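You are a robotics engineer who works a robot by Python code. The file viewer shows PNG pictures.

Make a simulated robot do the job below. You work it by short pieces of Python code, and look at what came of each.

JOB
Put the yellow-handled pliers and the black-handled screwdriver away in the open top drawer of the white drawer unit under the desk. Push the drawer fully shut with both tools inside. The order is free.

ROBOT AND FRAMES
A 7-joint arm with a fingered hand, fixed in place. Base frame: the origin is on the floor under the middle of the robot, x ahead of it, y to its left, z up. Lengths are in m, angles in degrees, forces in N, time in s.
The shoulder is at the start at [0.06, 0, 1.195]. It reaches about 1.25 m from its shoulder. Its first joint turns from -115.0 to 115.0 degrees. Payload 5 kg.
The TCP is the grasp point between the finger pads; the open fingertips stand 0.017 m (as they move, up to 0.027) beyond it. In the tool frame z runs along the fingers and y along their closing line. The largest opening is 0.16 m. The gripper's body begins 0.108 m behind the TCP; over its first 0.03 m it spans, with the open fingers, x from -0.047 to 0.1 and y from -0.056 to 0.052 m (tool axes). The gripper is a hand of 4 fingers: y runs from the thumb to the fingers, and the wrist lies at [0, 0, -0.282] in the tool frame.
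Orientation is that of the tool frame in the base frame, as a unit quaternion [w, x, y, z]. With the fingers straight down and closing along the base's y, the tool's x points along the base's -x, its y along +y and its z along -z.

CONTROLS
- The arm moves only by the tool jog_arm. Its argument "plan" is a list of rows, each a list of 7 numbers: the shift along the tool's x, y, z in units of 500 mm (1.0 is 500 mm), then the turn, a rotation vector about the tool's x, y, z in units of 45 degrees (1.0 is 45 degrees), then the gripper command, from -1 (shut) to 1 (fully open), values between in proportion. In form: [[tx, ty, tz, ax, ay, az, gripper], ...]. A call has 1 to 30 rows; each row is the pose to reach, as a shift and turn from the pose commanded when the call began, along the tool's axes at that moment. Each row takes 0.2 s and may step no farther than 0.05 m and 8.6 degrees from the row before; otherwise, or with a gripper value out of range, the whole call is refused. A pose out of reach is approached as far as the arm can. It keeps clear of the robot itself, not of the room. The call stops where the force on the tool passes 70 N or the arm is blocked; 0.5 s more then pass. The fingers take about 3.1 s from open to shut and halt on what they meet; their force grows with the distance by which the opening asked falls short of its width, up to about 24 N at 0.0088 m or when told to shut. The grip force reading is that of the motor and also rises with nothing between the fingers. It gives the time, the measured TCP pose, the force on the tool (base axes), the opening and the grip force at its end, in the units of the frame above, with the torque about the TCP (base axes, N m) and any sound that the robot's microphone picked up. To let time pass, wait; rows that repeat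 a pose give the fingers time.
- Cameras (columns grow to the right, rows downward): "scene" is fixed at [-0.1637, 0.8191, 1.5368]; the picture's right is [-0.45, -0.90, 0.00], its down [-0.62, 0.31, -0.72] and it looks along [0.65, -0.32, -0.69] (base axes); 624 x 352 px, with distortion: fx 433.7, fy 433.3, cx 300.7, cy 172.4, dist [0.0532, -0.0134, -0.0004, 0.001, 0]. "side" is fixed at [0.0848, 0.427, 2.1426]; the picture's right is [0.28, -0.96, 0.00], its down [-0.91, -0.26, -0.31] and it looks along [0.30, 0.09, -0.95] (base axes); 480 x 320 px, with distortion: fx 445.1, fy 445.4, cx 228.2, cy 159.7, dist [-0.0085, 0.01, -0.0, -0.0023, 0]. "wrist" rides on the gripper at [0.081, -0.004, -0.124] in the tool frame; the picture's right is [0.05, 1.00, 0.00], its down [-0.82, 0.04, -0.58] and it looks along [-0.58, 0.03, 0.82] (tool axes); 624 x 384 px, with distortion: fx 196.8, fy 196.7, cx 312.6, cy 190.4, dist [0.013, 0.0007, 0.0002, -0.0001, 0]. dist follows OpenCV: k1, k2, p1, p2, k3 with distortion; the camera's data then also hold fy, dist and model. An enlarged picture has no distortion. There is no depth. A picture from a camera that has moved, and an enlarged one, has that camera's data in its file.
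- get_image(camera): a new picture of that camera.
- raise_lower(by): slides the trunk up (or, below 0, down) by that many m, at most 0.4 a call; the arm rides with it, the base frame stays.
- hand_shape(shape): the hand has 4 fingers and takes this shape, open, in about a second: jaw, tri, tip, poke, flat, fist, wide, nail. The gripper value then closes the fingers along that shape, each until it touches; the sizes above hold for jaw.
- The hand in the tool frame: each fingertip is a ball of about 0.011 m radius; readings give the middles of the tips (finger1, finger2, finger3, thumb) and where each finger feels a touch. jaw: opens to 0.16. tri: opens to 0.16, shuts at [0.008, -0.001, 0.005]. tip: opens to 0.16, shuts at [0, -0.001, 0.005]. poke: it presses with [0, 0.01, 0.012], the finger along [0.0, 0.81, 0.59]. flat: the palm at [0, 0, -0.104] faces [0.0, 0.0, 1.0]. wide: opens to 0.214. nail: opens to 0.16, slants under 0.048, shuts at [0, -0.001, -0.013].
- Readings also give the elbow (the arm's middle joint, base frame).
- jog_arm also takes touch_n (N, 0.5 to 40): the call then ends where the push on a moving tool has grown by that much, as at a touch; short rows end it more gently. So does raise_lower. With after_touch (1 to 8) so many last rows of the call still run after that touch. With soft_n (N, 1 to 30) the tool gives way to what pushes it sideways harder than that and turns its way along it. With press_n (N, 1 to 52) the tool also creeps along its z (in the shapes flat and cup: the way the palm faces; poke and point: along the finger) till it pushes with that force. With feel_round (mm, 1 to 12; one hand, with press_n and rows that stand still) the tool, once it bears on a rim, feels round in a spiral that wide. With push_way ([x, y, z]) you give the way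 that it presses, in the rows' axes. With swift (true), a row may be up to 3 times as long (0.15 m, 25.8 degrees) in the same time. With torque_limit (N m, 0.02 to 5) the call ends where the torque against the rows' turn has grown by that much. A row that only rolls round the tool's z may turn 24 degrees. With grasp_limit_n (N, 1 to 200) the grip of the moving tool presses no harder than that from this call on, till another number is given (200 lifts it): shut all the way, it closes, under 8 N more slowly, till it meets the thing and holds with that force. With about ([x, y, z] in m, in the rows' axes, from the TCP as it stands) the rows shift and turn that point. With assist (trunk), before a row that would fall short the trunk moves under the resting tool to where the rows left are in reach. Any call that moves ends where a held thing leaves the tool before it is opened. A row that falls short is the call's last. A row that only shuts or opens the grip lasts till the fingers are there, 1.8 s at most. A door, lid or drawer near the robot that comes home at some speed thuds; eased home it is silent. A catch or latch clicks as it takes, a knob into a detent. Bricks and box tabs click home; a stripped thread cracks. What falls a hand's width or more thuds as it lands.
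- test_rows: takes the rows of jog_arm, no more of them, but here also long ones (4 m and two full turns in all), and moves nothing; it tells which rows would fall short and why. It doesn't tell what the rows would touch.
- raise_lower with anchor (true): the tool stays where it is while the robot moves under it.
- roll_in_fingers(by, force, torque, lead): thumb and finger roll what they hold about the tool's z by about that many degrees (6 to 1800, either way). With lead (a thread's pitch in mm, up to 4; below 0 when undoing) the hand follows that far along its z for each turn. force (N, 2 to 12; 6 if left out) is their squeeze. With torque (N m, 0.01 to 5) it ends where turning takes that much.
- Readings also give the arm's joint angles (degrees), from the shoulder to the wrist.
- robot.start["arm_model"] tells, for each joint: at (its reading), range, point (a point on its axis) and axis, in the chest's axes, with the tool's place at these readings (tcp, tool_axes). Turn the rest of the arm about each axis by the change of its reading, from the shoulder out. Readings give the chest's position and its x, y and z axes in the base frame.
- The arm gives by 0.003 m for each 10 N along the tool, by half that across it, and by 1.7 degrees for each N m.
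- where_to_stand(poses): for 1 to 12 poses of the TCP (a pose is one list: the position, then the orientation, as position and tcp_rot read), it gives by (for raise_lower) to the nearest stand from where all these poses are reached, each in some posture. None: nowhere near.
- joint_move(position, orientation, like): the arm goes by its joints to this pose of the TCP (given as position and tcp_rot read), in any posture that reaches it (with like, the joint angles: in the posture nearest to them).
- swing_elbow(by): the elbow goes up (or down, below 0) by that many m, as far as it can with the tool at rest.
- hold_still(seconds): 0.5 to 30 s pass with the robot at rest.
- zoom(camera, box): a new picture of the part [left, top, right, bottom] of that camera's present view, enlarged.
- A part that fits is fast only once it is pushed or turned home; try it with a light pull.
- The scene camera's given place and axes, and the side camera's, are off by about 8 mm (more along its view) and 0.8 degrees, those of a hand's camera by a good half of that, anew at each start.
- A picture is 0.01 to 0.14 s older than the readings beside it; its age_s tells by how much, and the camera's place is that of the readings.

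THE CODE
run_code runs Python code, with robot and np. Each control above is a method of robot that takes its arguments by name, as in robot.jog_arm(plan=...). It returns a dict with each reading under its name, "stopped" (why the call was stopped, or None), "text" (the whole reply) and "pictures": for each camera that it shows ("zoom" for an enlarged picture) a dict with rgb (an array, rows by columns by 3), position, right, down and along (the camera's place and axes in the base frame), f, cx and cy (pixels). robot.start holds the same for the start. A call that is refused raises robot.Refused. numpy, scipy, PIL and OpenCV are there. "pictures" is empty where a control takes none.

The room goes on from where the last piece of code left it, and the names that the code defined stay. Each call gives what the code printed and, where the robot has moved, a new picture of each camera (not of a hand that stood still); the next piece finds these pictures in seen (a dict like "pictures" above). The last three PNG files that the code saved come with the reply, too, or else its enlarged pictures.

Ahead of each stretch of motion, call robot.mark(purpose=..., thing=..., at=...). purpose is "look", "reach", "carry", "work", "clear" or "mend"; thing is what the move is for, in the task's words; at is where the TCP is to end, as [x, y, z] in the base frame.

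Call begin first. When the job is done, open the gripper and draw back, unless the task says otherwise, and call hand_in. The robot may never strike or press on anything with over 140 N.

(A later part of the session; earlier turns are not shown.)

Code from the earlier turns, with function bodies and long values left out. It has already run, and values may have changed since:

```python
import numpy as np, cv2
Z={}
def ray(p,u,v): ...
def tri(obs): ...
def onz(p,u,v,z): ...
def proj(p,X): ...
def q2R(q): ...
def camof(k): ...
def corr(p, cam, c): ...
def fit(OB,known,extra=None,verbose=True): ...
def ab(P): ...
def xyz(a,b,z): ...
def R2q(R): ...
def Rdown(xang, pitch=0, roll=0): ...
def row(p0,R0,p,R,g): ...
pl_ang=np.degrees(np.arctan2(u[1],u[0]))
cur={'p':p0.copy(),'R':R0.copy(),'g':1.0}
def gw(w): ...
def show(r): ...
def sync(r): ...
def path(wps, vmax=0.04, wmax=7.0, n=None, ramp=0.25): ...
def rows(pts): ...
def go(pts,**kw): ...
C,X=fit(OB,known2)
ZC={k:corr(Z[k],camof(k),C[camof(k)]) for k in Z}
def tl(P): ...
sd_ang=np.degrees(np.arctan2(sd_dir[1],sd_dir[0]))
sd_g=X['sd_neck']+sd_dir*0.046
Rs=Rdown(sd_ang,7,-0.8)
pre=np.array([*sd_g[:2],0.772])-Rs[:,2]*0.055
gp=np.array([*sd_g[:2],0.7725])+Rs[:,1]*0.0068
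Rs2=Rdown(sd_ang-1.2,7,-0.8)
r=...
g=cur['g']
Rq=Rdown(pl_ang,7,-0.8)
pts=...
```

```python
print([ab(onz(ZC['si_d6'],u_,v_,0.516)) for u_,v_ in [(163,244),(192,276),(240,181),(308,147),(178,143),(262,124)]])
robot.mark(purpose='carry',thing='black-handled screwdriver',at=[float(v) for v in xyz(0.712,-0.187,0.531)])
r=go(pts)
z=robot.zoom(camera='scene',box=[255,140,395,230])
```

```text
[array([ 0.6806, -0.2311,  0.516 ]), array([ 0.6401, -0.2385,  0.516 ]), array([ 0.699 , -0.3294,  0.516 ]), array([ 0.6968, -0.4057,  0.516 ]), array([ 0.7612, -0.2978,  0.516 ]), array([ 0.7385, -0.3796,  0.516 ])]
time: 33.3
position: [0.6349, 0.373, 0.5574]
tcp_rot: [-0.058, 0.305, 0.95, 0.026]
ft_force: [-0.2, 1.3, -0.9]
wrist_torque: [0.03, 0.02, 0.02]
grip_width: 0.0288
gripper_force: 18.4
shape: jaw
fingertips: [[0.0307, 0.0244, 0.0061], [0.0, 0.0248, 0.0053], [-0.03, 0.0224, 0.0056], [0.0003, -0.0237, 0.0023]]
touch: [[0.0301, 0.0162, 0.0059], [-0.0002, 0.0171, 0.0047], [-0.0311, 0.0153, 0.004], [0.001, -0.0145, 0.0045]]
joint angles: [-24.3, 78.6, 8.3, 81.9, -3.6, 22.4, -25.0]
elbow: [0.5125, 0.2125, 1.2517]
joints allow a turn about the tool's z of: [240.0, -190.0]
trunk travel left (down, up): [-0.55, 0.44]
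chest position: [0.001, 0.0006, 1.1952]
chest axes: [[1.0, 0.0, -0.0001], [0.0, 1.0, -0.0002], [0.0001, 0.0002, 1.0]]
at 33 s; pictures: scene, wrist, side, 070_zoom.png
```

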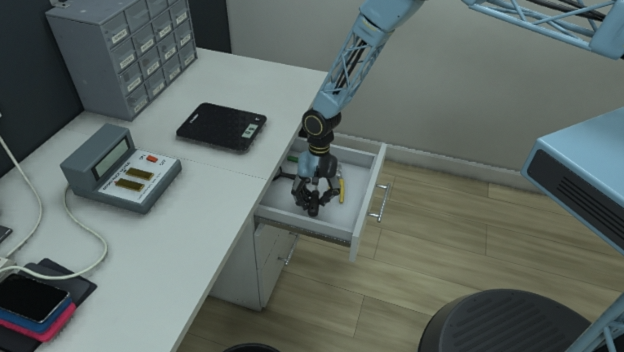

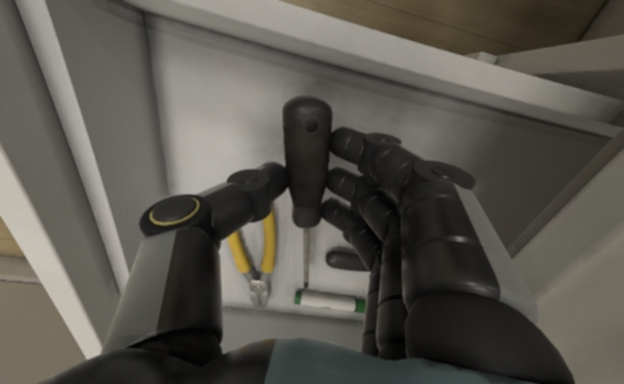

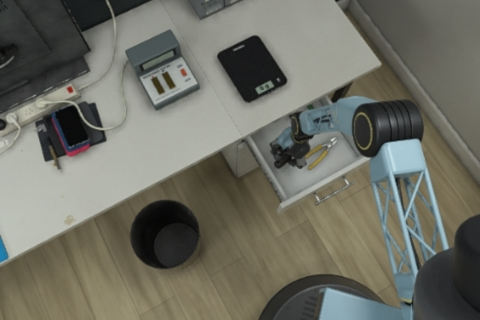

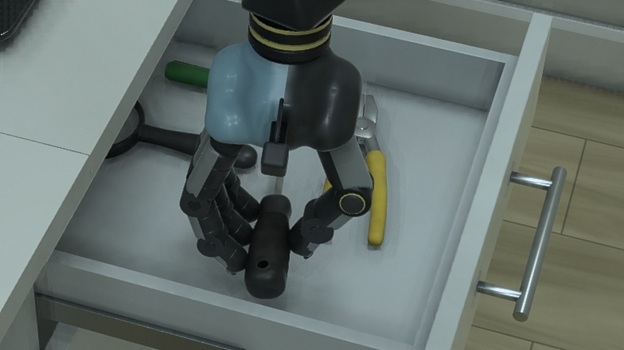

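```python
pts=[(xyz(0.712,-0.187,z_),Rq,g) for z_ in (0.555,0.550,0.545,0.540,0.536,0.533,0.530,0.527,0.524,0.521)]
r=go(pts,touch_n=2.5)
Z['wr_c']=robot.zoom(camera='wrist',box=[400,0,624,300])['pictures']['zoom']
z=robot.zoom(camera='scene',box=[255,140,395,230])
```

```text
time: 35.6
position: [0.6358, 0.3726, 0.5292]
tcp_rot: [-0.057, 0.305, 0.95, 0.027]
ft_force: [0.5, -0.7, -0.9]
wrist_torque: [-0.02, -0.01, 0.01]
grip_width: 0.0292
gripper_force: 17.7
shape: jaw
fingertips: [[0.0307, 0.0244, 0.0061], [0.0, 0.0248, 0.0053], [-0.03, 0.0224, 0.0056], [0.0003, -0.0237, 0.0023]]
touch: [[0.0297, 0.016, 0.0062], [0.0003, 0.0165, 0.0048], [-0.0307, 0.0154, 0.0034], [0.0007, -0.0148, 0.0056]]
joint angles: [-24.3, 81.7, 8.2, 79.1, -3.8, 22.0, -25.2]
elbow: [0.5127, 0.2109, 1.2224]
joints allow a turn about the tool's z of: [240.0, -190.0]
trunk travel left (down, up): [-0.551, 0.439]
chest position: [0.0011, 0.0006, 1.1951]
chest axes: [[1.0, 0.0, -0.0002], [0.0, 1.0, -0.0003], [0.0002, 0.0003, 1.0]]
stopped in row 9: the force on the tool changed by as much as was asked; the commanded pose now lies on the row's line, as far along as the tool got
at 36 s; pictures: scene, wrist, side, 073_zoom.png, 074_zoom.png
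```

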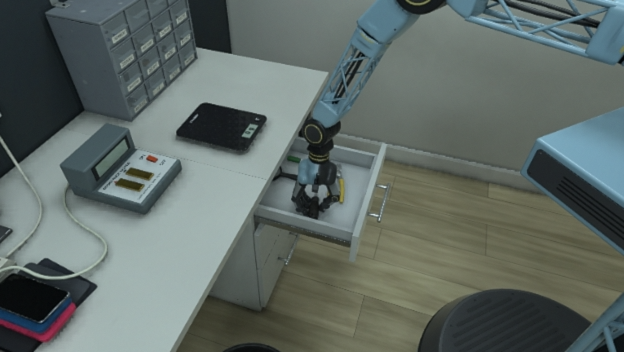

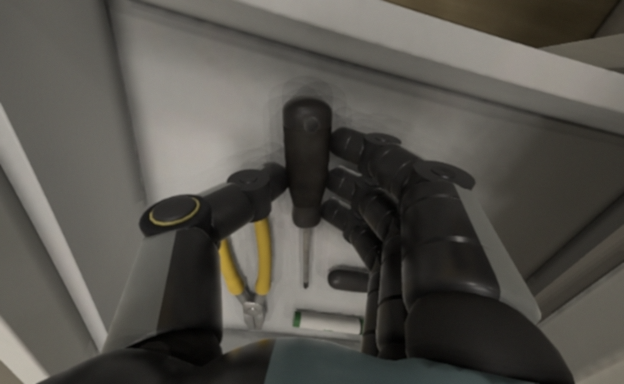

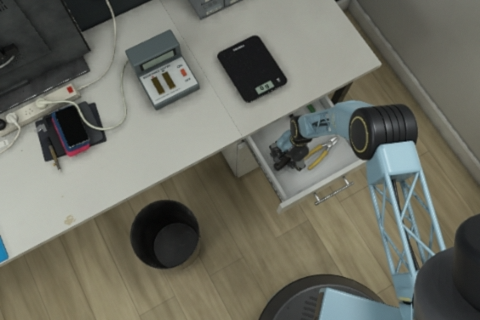

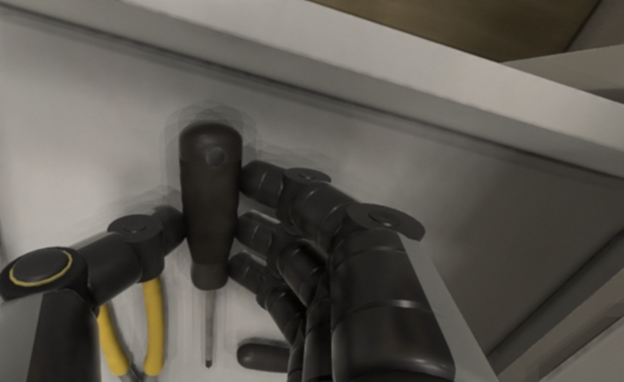

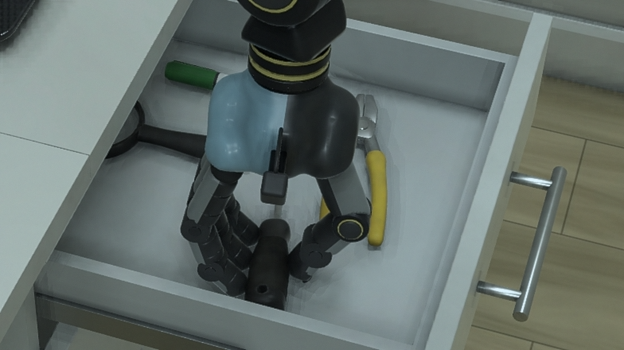

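```python
robot.mark(purpose='clear',thing='black-handled screwdriver',at=[float(v) for v in xyz(0.70,-0.19,0.60)])
r=go([(cur['p'],Rq,gw(0.05))]*2)
Rk=Rdown(135,0,-28);g=gw(0.05);gs=gw(0.002)
pts=path([(xyz(0.705,-0.19,0.585),Rq,g),(xyz(0.63,-0.215,0.66),Rdown(141,4,-9),gw(0.035)),(xyz(0.51,-0.25,0.65),Rdown(137,1,-22),gw(0.012)),(xyz(0.448,-0.266,0.56),Rk,gs),(xyz(0.448,-0.268,0.488),Rk,gs)],vmax=0.034,ramp=0.2)
print(len(pts),Rk[:,2])
for q in pts: print(ab(q[0]).round(3))
rw=rows(pts)+[row(cur['p'],cur['R'],xyz(a_,-0.268,0.488),Rk,gs) for a_ in (0.55,0.65,0.78)]
print(robot.test_rows(plan=rw)['text'])
```

```text
time: 36.4
position: [0.6348, 0.3713, 0.5282]
tcp_rot: [-0.057, 0.305, 0.95, 0.027]
ft_force: [-0.8, -0.7, 0.5]
wrist_torque: [-0.04, -0.02, -0.02]
grip_width: 0.0324
gripper_force: 0.0
shape: jaw
fingertips: [[0.0299, 0.0272, 0.0059], [0.0002, 0.0268, 0.0056], [-0.0299, 0.0257, 0.0056], [0.0002, -0.0261, 0.0035]]
joint angles: [-24.2, 81.7, 8.2, 79.2, -3.8, 21.9, -25.2]
elbow: [0.5127, 0.2109, 1.2224]
joints allow a turn about the tool's z of: [240.0, -190.0]
trunk travel left (down, up): [-0.551, 0.439]
chest position: [0.001, 0.0006, 1.1952]
chest axes: [[1.0, 0.0, -0.0001], [0.0, 1.0, -0.0003], [0.0001, 0.0003, 1.0]]
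18 [ 0.332   0.332  -0.8829]
[ 0.713 -0.186  0.531]
[ 0.712 -0.186  0.544]
[ 0.709 -0.188  0.57 ]
[ 0.699 -0.193  0.601]
[ 0.68  -0.199  0.628]
[ 0.656 -0.207  0.65 ]
[ 0.626 -0.216  0.66 ]
[ 0.594 -0.226  0.659]
[ 0.562 -0.235  0.657]
[ 0.529 -0.245  0.653]
[ 0.498 -0.253  0.645]
[ 0.474 -0.259  0.622]
[ 0.457 -0.263  0.594]
[ 0.448 -0.266  0.562]
[ 0.448 -0.267  0.529]
[ 0.448 -0.268  0.503]
[ 0.448 -0.268  0.49 ]
[ 0.448 -0.268  0.488]
every row is in reach
fingertips at the last pose, as now bent (base frame): [[0.743, 0.405, 0.496], [0.763, 0.383, 0.497], [0.783, 0.361, 0.496], [0.72, 0.34, 0.467]]
at 37 s; pictures: scene, wrist, side
```

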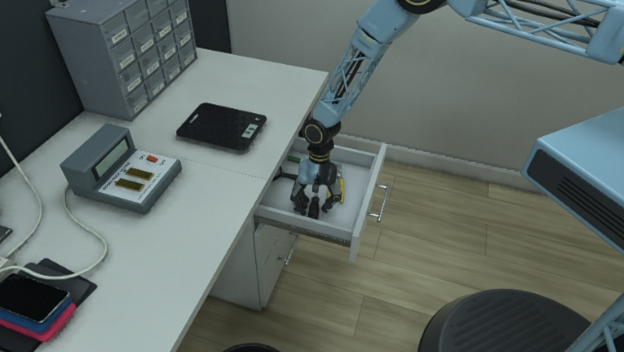

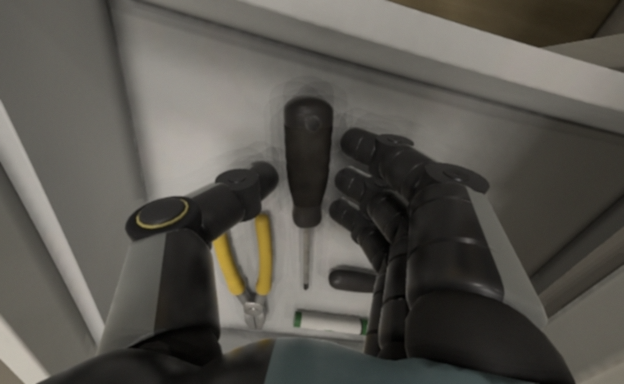

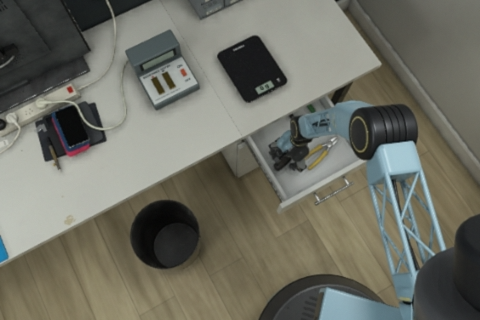

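```python
robot.mark(purpose='reach',thing='top drawer',at=[float(v) for v in xyz(0.448,-0.268,0.488)])
r=go(pts)
Z['sc_k']=robot.zoom(camera='scene',box=[340,150,470,240])['pictures']['zoom']
Z['wr_k']=robot.zoom(camera='wrist',box=[200,20,560,300])['pictures']['zoom']
Z['sc_in']=robot.zoom(camera='scene',box=[255,140,395,230])['pictures']['zoom']
for k in ('sc_k','wr_k','sc_in'): ZC[k]=corr(Z[k],camof(k),C[camof(k)])
```

```text
time: 40.8
position: [0.5042, 0.1255, 0.4888]
tcp_rot: [0.091, 0.373, 0.897, 0.221]
ft_force: [0.5, 0.1, -0.2]
wrist_torque: [-0.01, 0.01, -0.02]
grip_width: 0.0
gripper_force: 18.5
shape: jaw
fingertips: [[0.0302, -0.0014, 0.0022], [0.0009, 0.0091, 0.0066], [-0.0297, 0.0006, 0.0036], [-0.0003, -0.0079, 0.0031]]
joint angles: [3.5, 88.3, 6.6, 116.1, -20.1, -44.8, -32.5]
elbow: [0.5615, -0.0223, 1.1737]
joints allow a turn about the tool's z of: [120.0, -150.0]
trunk travel left (down, up): [-0.551, 0.439]
chest position: [0.0005, -0.0006, 1.2003]
chest axes: [[1.0, 0.0, 0.0], [0.0, 1.0, 0.0], [0.0, 0.0, 1.0]]
at 41 s; pictures: scene, wrist, side, 080_zoom.png, 081_zoom.png, 082_zoom.png
```

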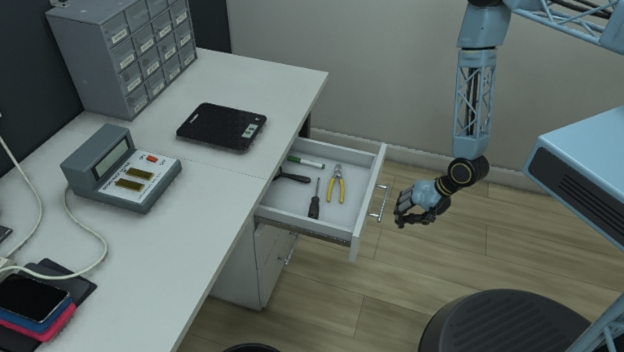

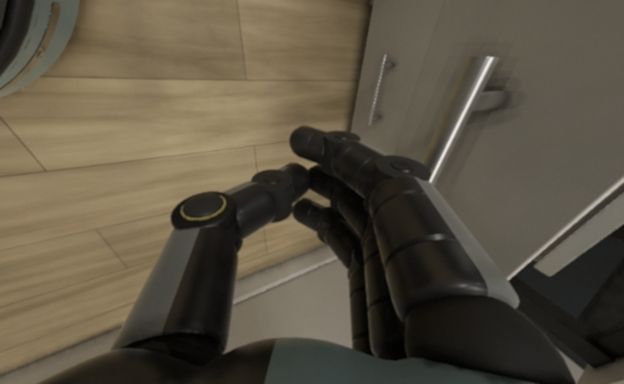

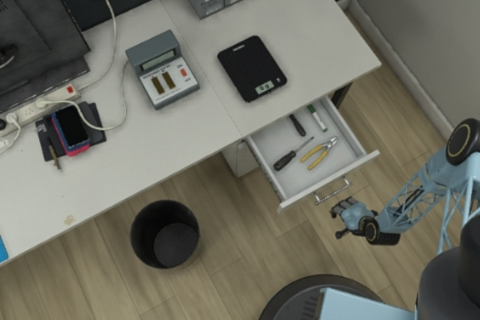

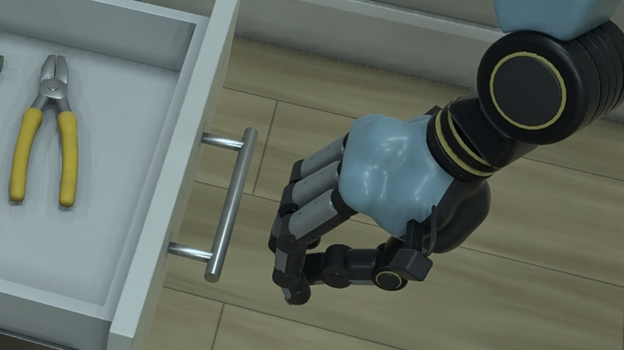

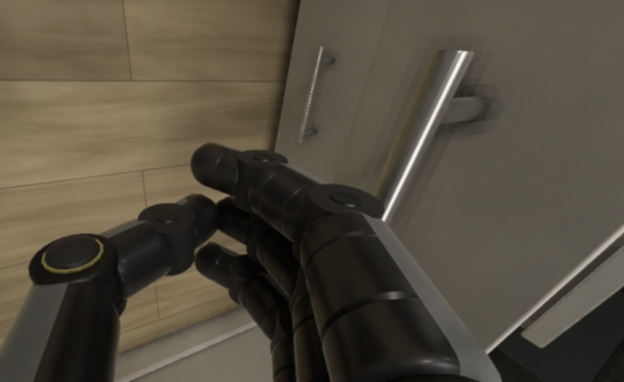

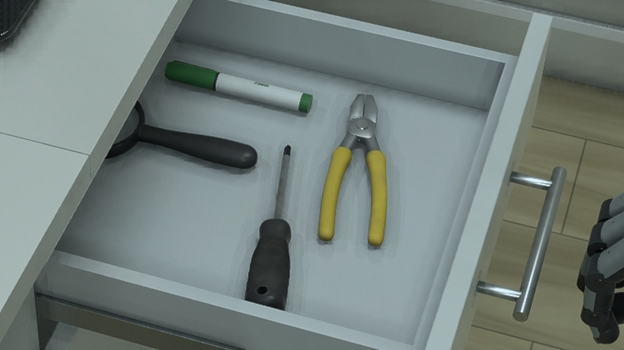

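```python
Rm=q2R(r['tcp_rot']);pm=np.array(r['position']);print(ab(pm))
def onx(k,u_,v_,x_):
    o,d=ray(ZC[k],u_,v_);o=tl(o);d=Rm.T@d;return o+d*(x_-o[0])/d[0]
for n,u_,v_ in [('mid',345,202),('dist',262,158)]:
    t=onx('wr_k',u_,v_,0.043);print(n,t,ab(pm+Rm@t))
print('bar end',[ab(tri([(ZC['wr_k'],456,52),(ZC['sc_k'],212,277)])[0])],tri([(ZC['wr_k'],456,52),(ZC['sc_k'],212,277)])[1])
print('lower drawer handle',ab(tri([(ZC['wr_k'],323,48),(ZC['sc_d4'],372,194)])[0]),tri([(ZC['wr_k'],323,48),(ZC['sc_d4'],372,194)])[1])
```

```text
[ 0.4454 -0.2676  0.4888]
mid [ 0.043   0.0411 -0.0491] [ 0.4591 -0.2247  0.5514]
dist [ 0.043   0.0189 -0.0141] [ 0.4556 -0.2246  0.5101]
bar end [array([ 0.5106, -0.1836,  0.5367])] [0.4, 0.4]
lower drawer handle [ 0.8109 -0.185   0.1691] [0.9, 0.9]
at 41 s; pictures: none, as the robot has not moved
```

```python
robot.mark(purpose='work',thing='top drawer',at=[float(v) for v in xyz(0.778,-0.268,0.489)])
steps=[0.005,0.008,0.008,0.008,0.009,0.012,0.015,0.018]+[0.02]*8+[0.018,0.016,0.012,0.009,0.005]
A=0.448+np.cumsum(steps);print(A[-1])
pts=[(xyz(a_,-0.268,0.489),Rk,gs) for a_ in A]
r=go(pts)
z=robot.zoom(camera='wrist',box=[300,0,624,330])
z=robot.zoom(camera='scene',box=[230,130,370,260])
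```

```text
0.751
time: 45.4
position: [0.7196, 0.3388, 0.4881]
tcp_rot: [0.093, 0.371, 0.897, 0.222]
ft_force: [-3.8, -1.2, 0.9]
wrist_torque: [0.14, -0.16, 0.02]
grip_width: 0.0
gripper_force: 18.0
shape: jaw
fingertips: [[0.0302, -0.0014, 0.0022], [0.0009, 0.0091, 0.0066], [-0.0297, 0.0006, 0.0036], [0.0006, -0.0078, 0.002]]
touch: [-, [0.0002, 0.049, -0.0262], -, -]
joint angles: [-12.9, 88.0, 13.2, 84.1, -7.6, -15.7, -26.6]
elbow: [0.5461, 0.1194, 1.1755]
joints allow a turn about the tool's z of: [170.0, -190.0]
trunk travel left (down, up): [-0.555, 0.435]
chest position: [0.0005, -0.0004, 1.2003]
chest axes: [[1.0, 0.0, 0.0], [0.0, 1.0, -0.0001], [0.0, 0.0001, 1.0]]
at 45 s; pictures: scene, wrist, side, 085_zoom.png, 086_zoom.png
```

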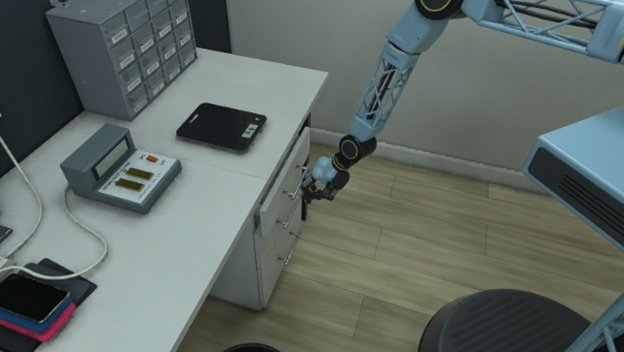

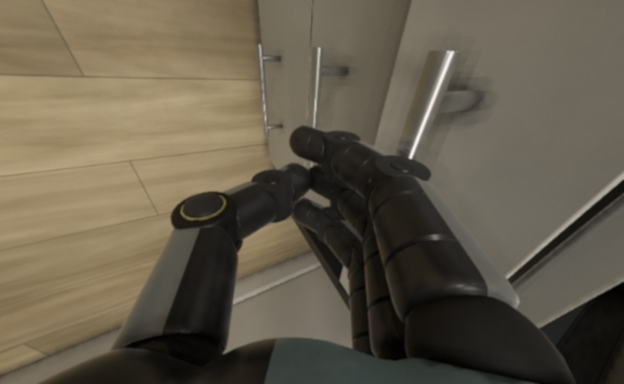

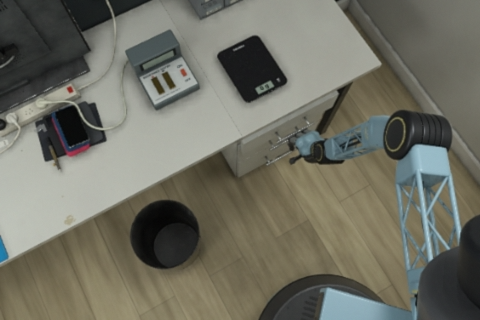

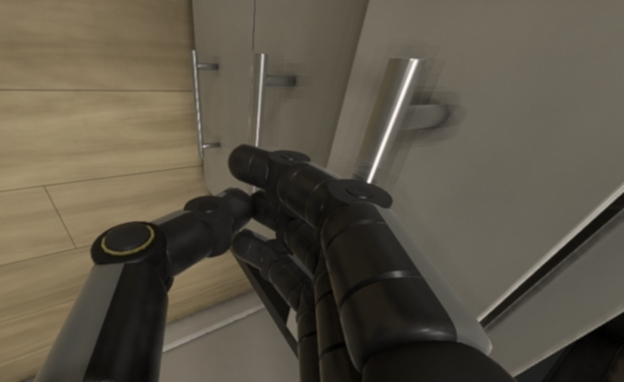

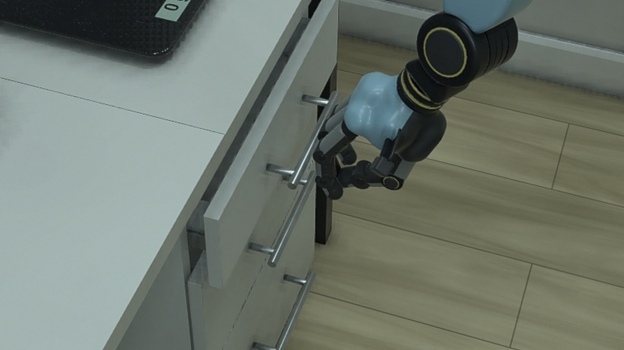

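```python
pts=[(xyz(a_,-0.268,0.489),Rk,gs) for a_ in (0.755,0.760,0.765,0.769,0.773,0.776,0.779,0.782,0.785,0.788,0.791,0.794)]
r=go(pts,touch_n=12)
print(ab(r['position']))
Z['sc_e']=robot.zoom(camera='scene',box=[225,185,329,270])['pictures']['zoom']
Z['wr_e']=robot.zoom(camera='wrist',box=[230,0,530,190])['pictures']['zoom']
Z['si_e']=robot.zoom(camera='side',box=[215,95,345,190])['pictures']['zoom']
```

```text
time: 47.9
position: [0.7387, 0.3579, 0.487]
tcp_rot: [0.094, 0.372, 0.896, 0.224]
ft_force: [-2.7, -3.2, 0.1]
wrist_torque: [0.14, -0.13, 0.03]
grip_width: 0.0
gripper_force: 17.9
shape: jaw
fingertips: [[0.0302, -0.0014, 0.0022], [0.0002, 0.0097, 0.007], [-0.0297, 0.0006, 0.0036], [-0.0006, -0.0075, 0.0016]]
touch: [-, [0.0, 0.0497, -0.027], -, -]
joint angles: [-14.3, 88.9, 13.3, 79.9, -7.0, -12.8, -26.1]
elbow: [0.5401, 0.1325, 1.1674]
joints allow a turn about the tool's z of: [180.0, -200.0]
trunk travel left (down, up): [-0.555, 0.435]
chest position: [0.0007, -0.0004, 1.2003]
chest axes: [[1.0, 0.0001, -0.0001], [-0.0001, 1.0, -0.0001], [0.0001, 0.0001, 1.0]]
heard: click
stopped in row 10: the force on the tool changed by as much as was asked; the commanded pose now lies on the row's line, as far along as the tool got
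[ 0.7755 -0.2689  0.487 ]
at 48 s; pictures: scene, wrist, side, 089_zoom.png, 090_zoom.png, 091_zoom.png
```

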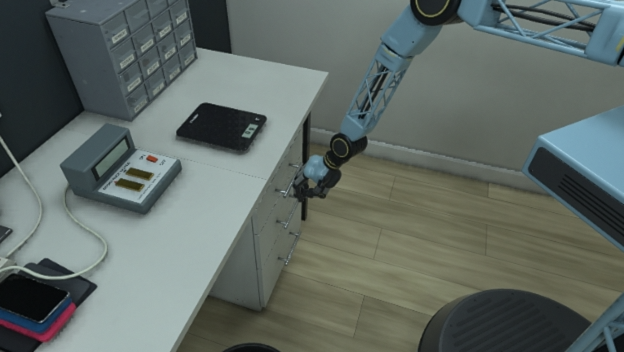

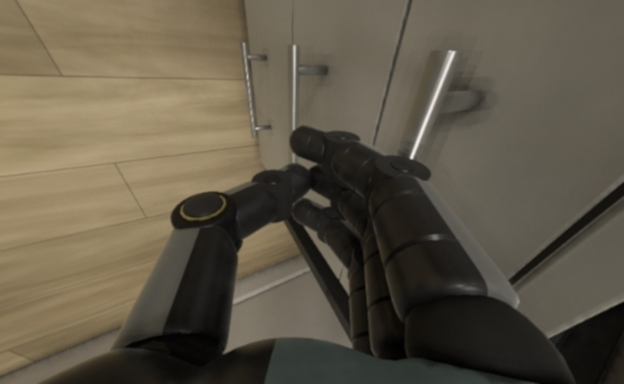

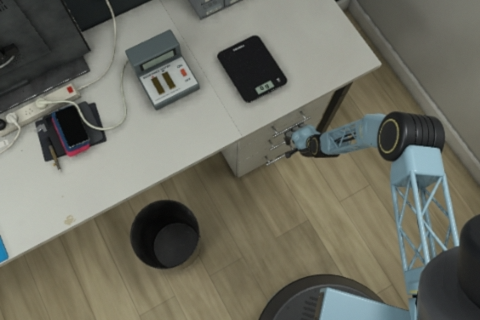

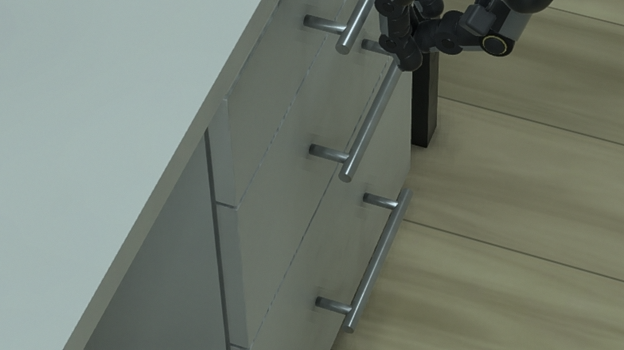

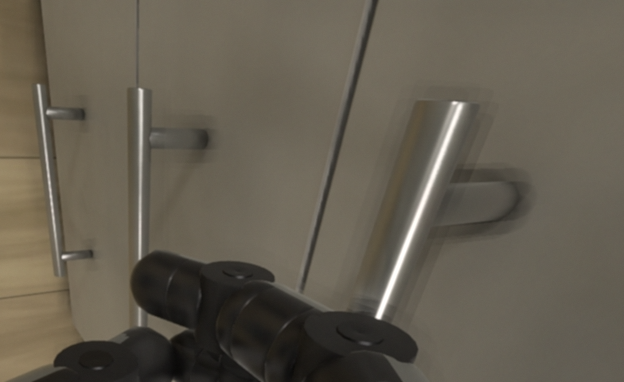

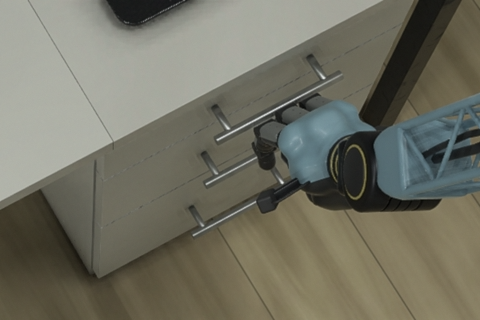

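```python
end=xyz(0.56,-0.268,0.60)
robot.mark(purpose='clear',thing='top drawer',at=[float(v) for v in end])
pts=path([(xyz(0.72,-0.268,0.498),Rk,gs),(end,Rk,1.0)],vmax=0.025)
print(len(pts),robot.test_rows(plan=rows(pts))['text'])
r=go(pts)
```

```text
14 every row is in reach
fingertips at the last pose, as now bent (base frame): [[0.565, 0.228, 0.598], [0.595, 0.216, 0.6], [0.608, 0.187, 0.599], [0.582, 0.204, 0.596]]
time: 51.2
position: [0.585, 0.2073, 0.6022]
tcp_rot: [0.092, 0.372, 0.897, 0.22]
ft_force: [0.3, 1.0, -0.5]
wrist_torque: [0.01, 0.03, -0.01]
grip_width: 0.056
gripper_force: 0.1
shape: jaw
fingertips: [[0.03, 0.0386, 0.0059], [0.0004, 0.0387, 0.0062], [-0.0303, 0.0388, 0.0056], [-0.0008, -0.0408, 0.0037]]
joint angles: [-3.6, 73.2, 10.8, 118.2, -12.8, -33.5, -28.1]
elbow: [0.5499, 0.0374, 1.3025]
joints allow a turn about the tool's z of: [170.0, -210.0]
trunk travel left (down, up): [-0.555, 0.435]
chest position: [0.0007, -0.0004, 1.2003]
chest axes: [[1.0, 0.0, -0.0001], [0.0, 1.0, -0.0002], [0.0001, 0.0002, 1.0]]
at 52 s; pictures: scene, wrist, side
```

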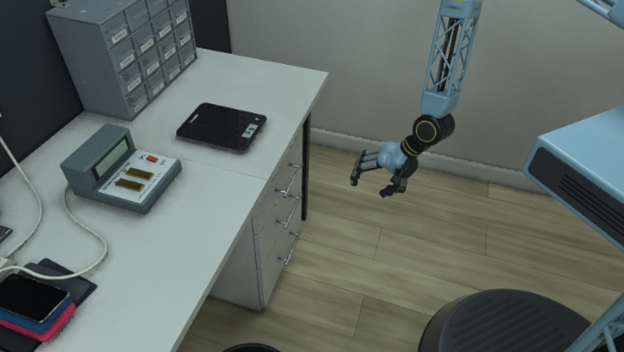

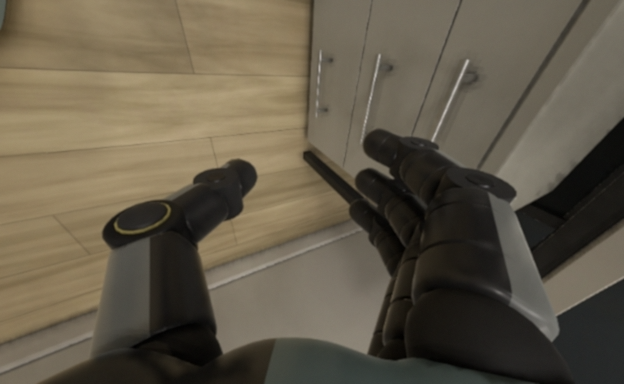

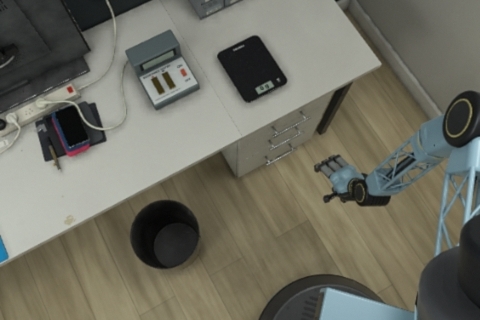

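```python
Z['sc_f']=robot.zoom(camera='scene',box=[225,185,329,270])['pictures']['zoom']
Z['si_f']=robot.zoom(camera='side',box=[215,95,345,190])['pictures']['zoom']
for k in ('sc_f','si_f'): ZC[k]=corr(Z[k],camof(k),C[camof(k)])
for n,a_,b_ in [('top',(342,49),(216,140)),('mid',(345,177),(205,185)),('low',(348,330),(193,234))]:
    print(n,ab(tri([(ZC['sc_f'],*a_),(ZC['si_f'],*b_)])[0]))
```

```text
top [ 0.8121 -0.1833  0.5354]
mid [ 0.8109 -0.1815  0.3837]
low [ 0.8137 -0.1848  0.16  ]
at 53 s; pictures: 096_zoom.png, 097_zoom.png
```

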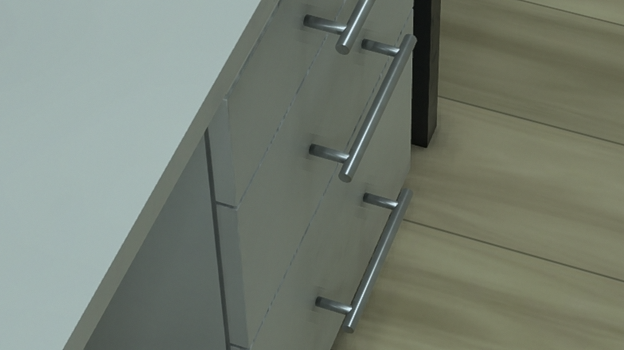

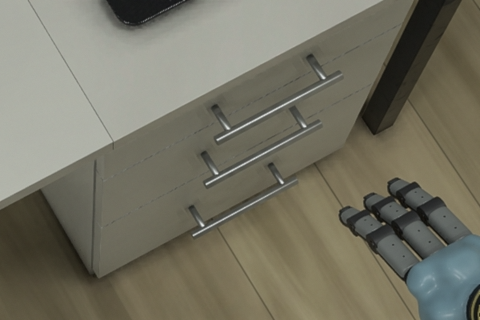

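Request:
hand_in()

```text
Handed in.
```

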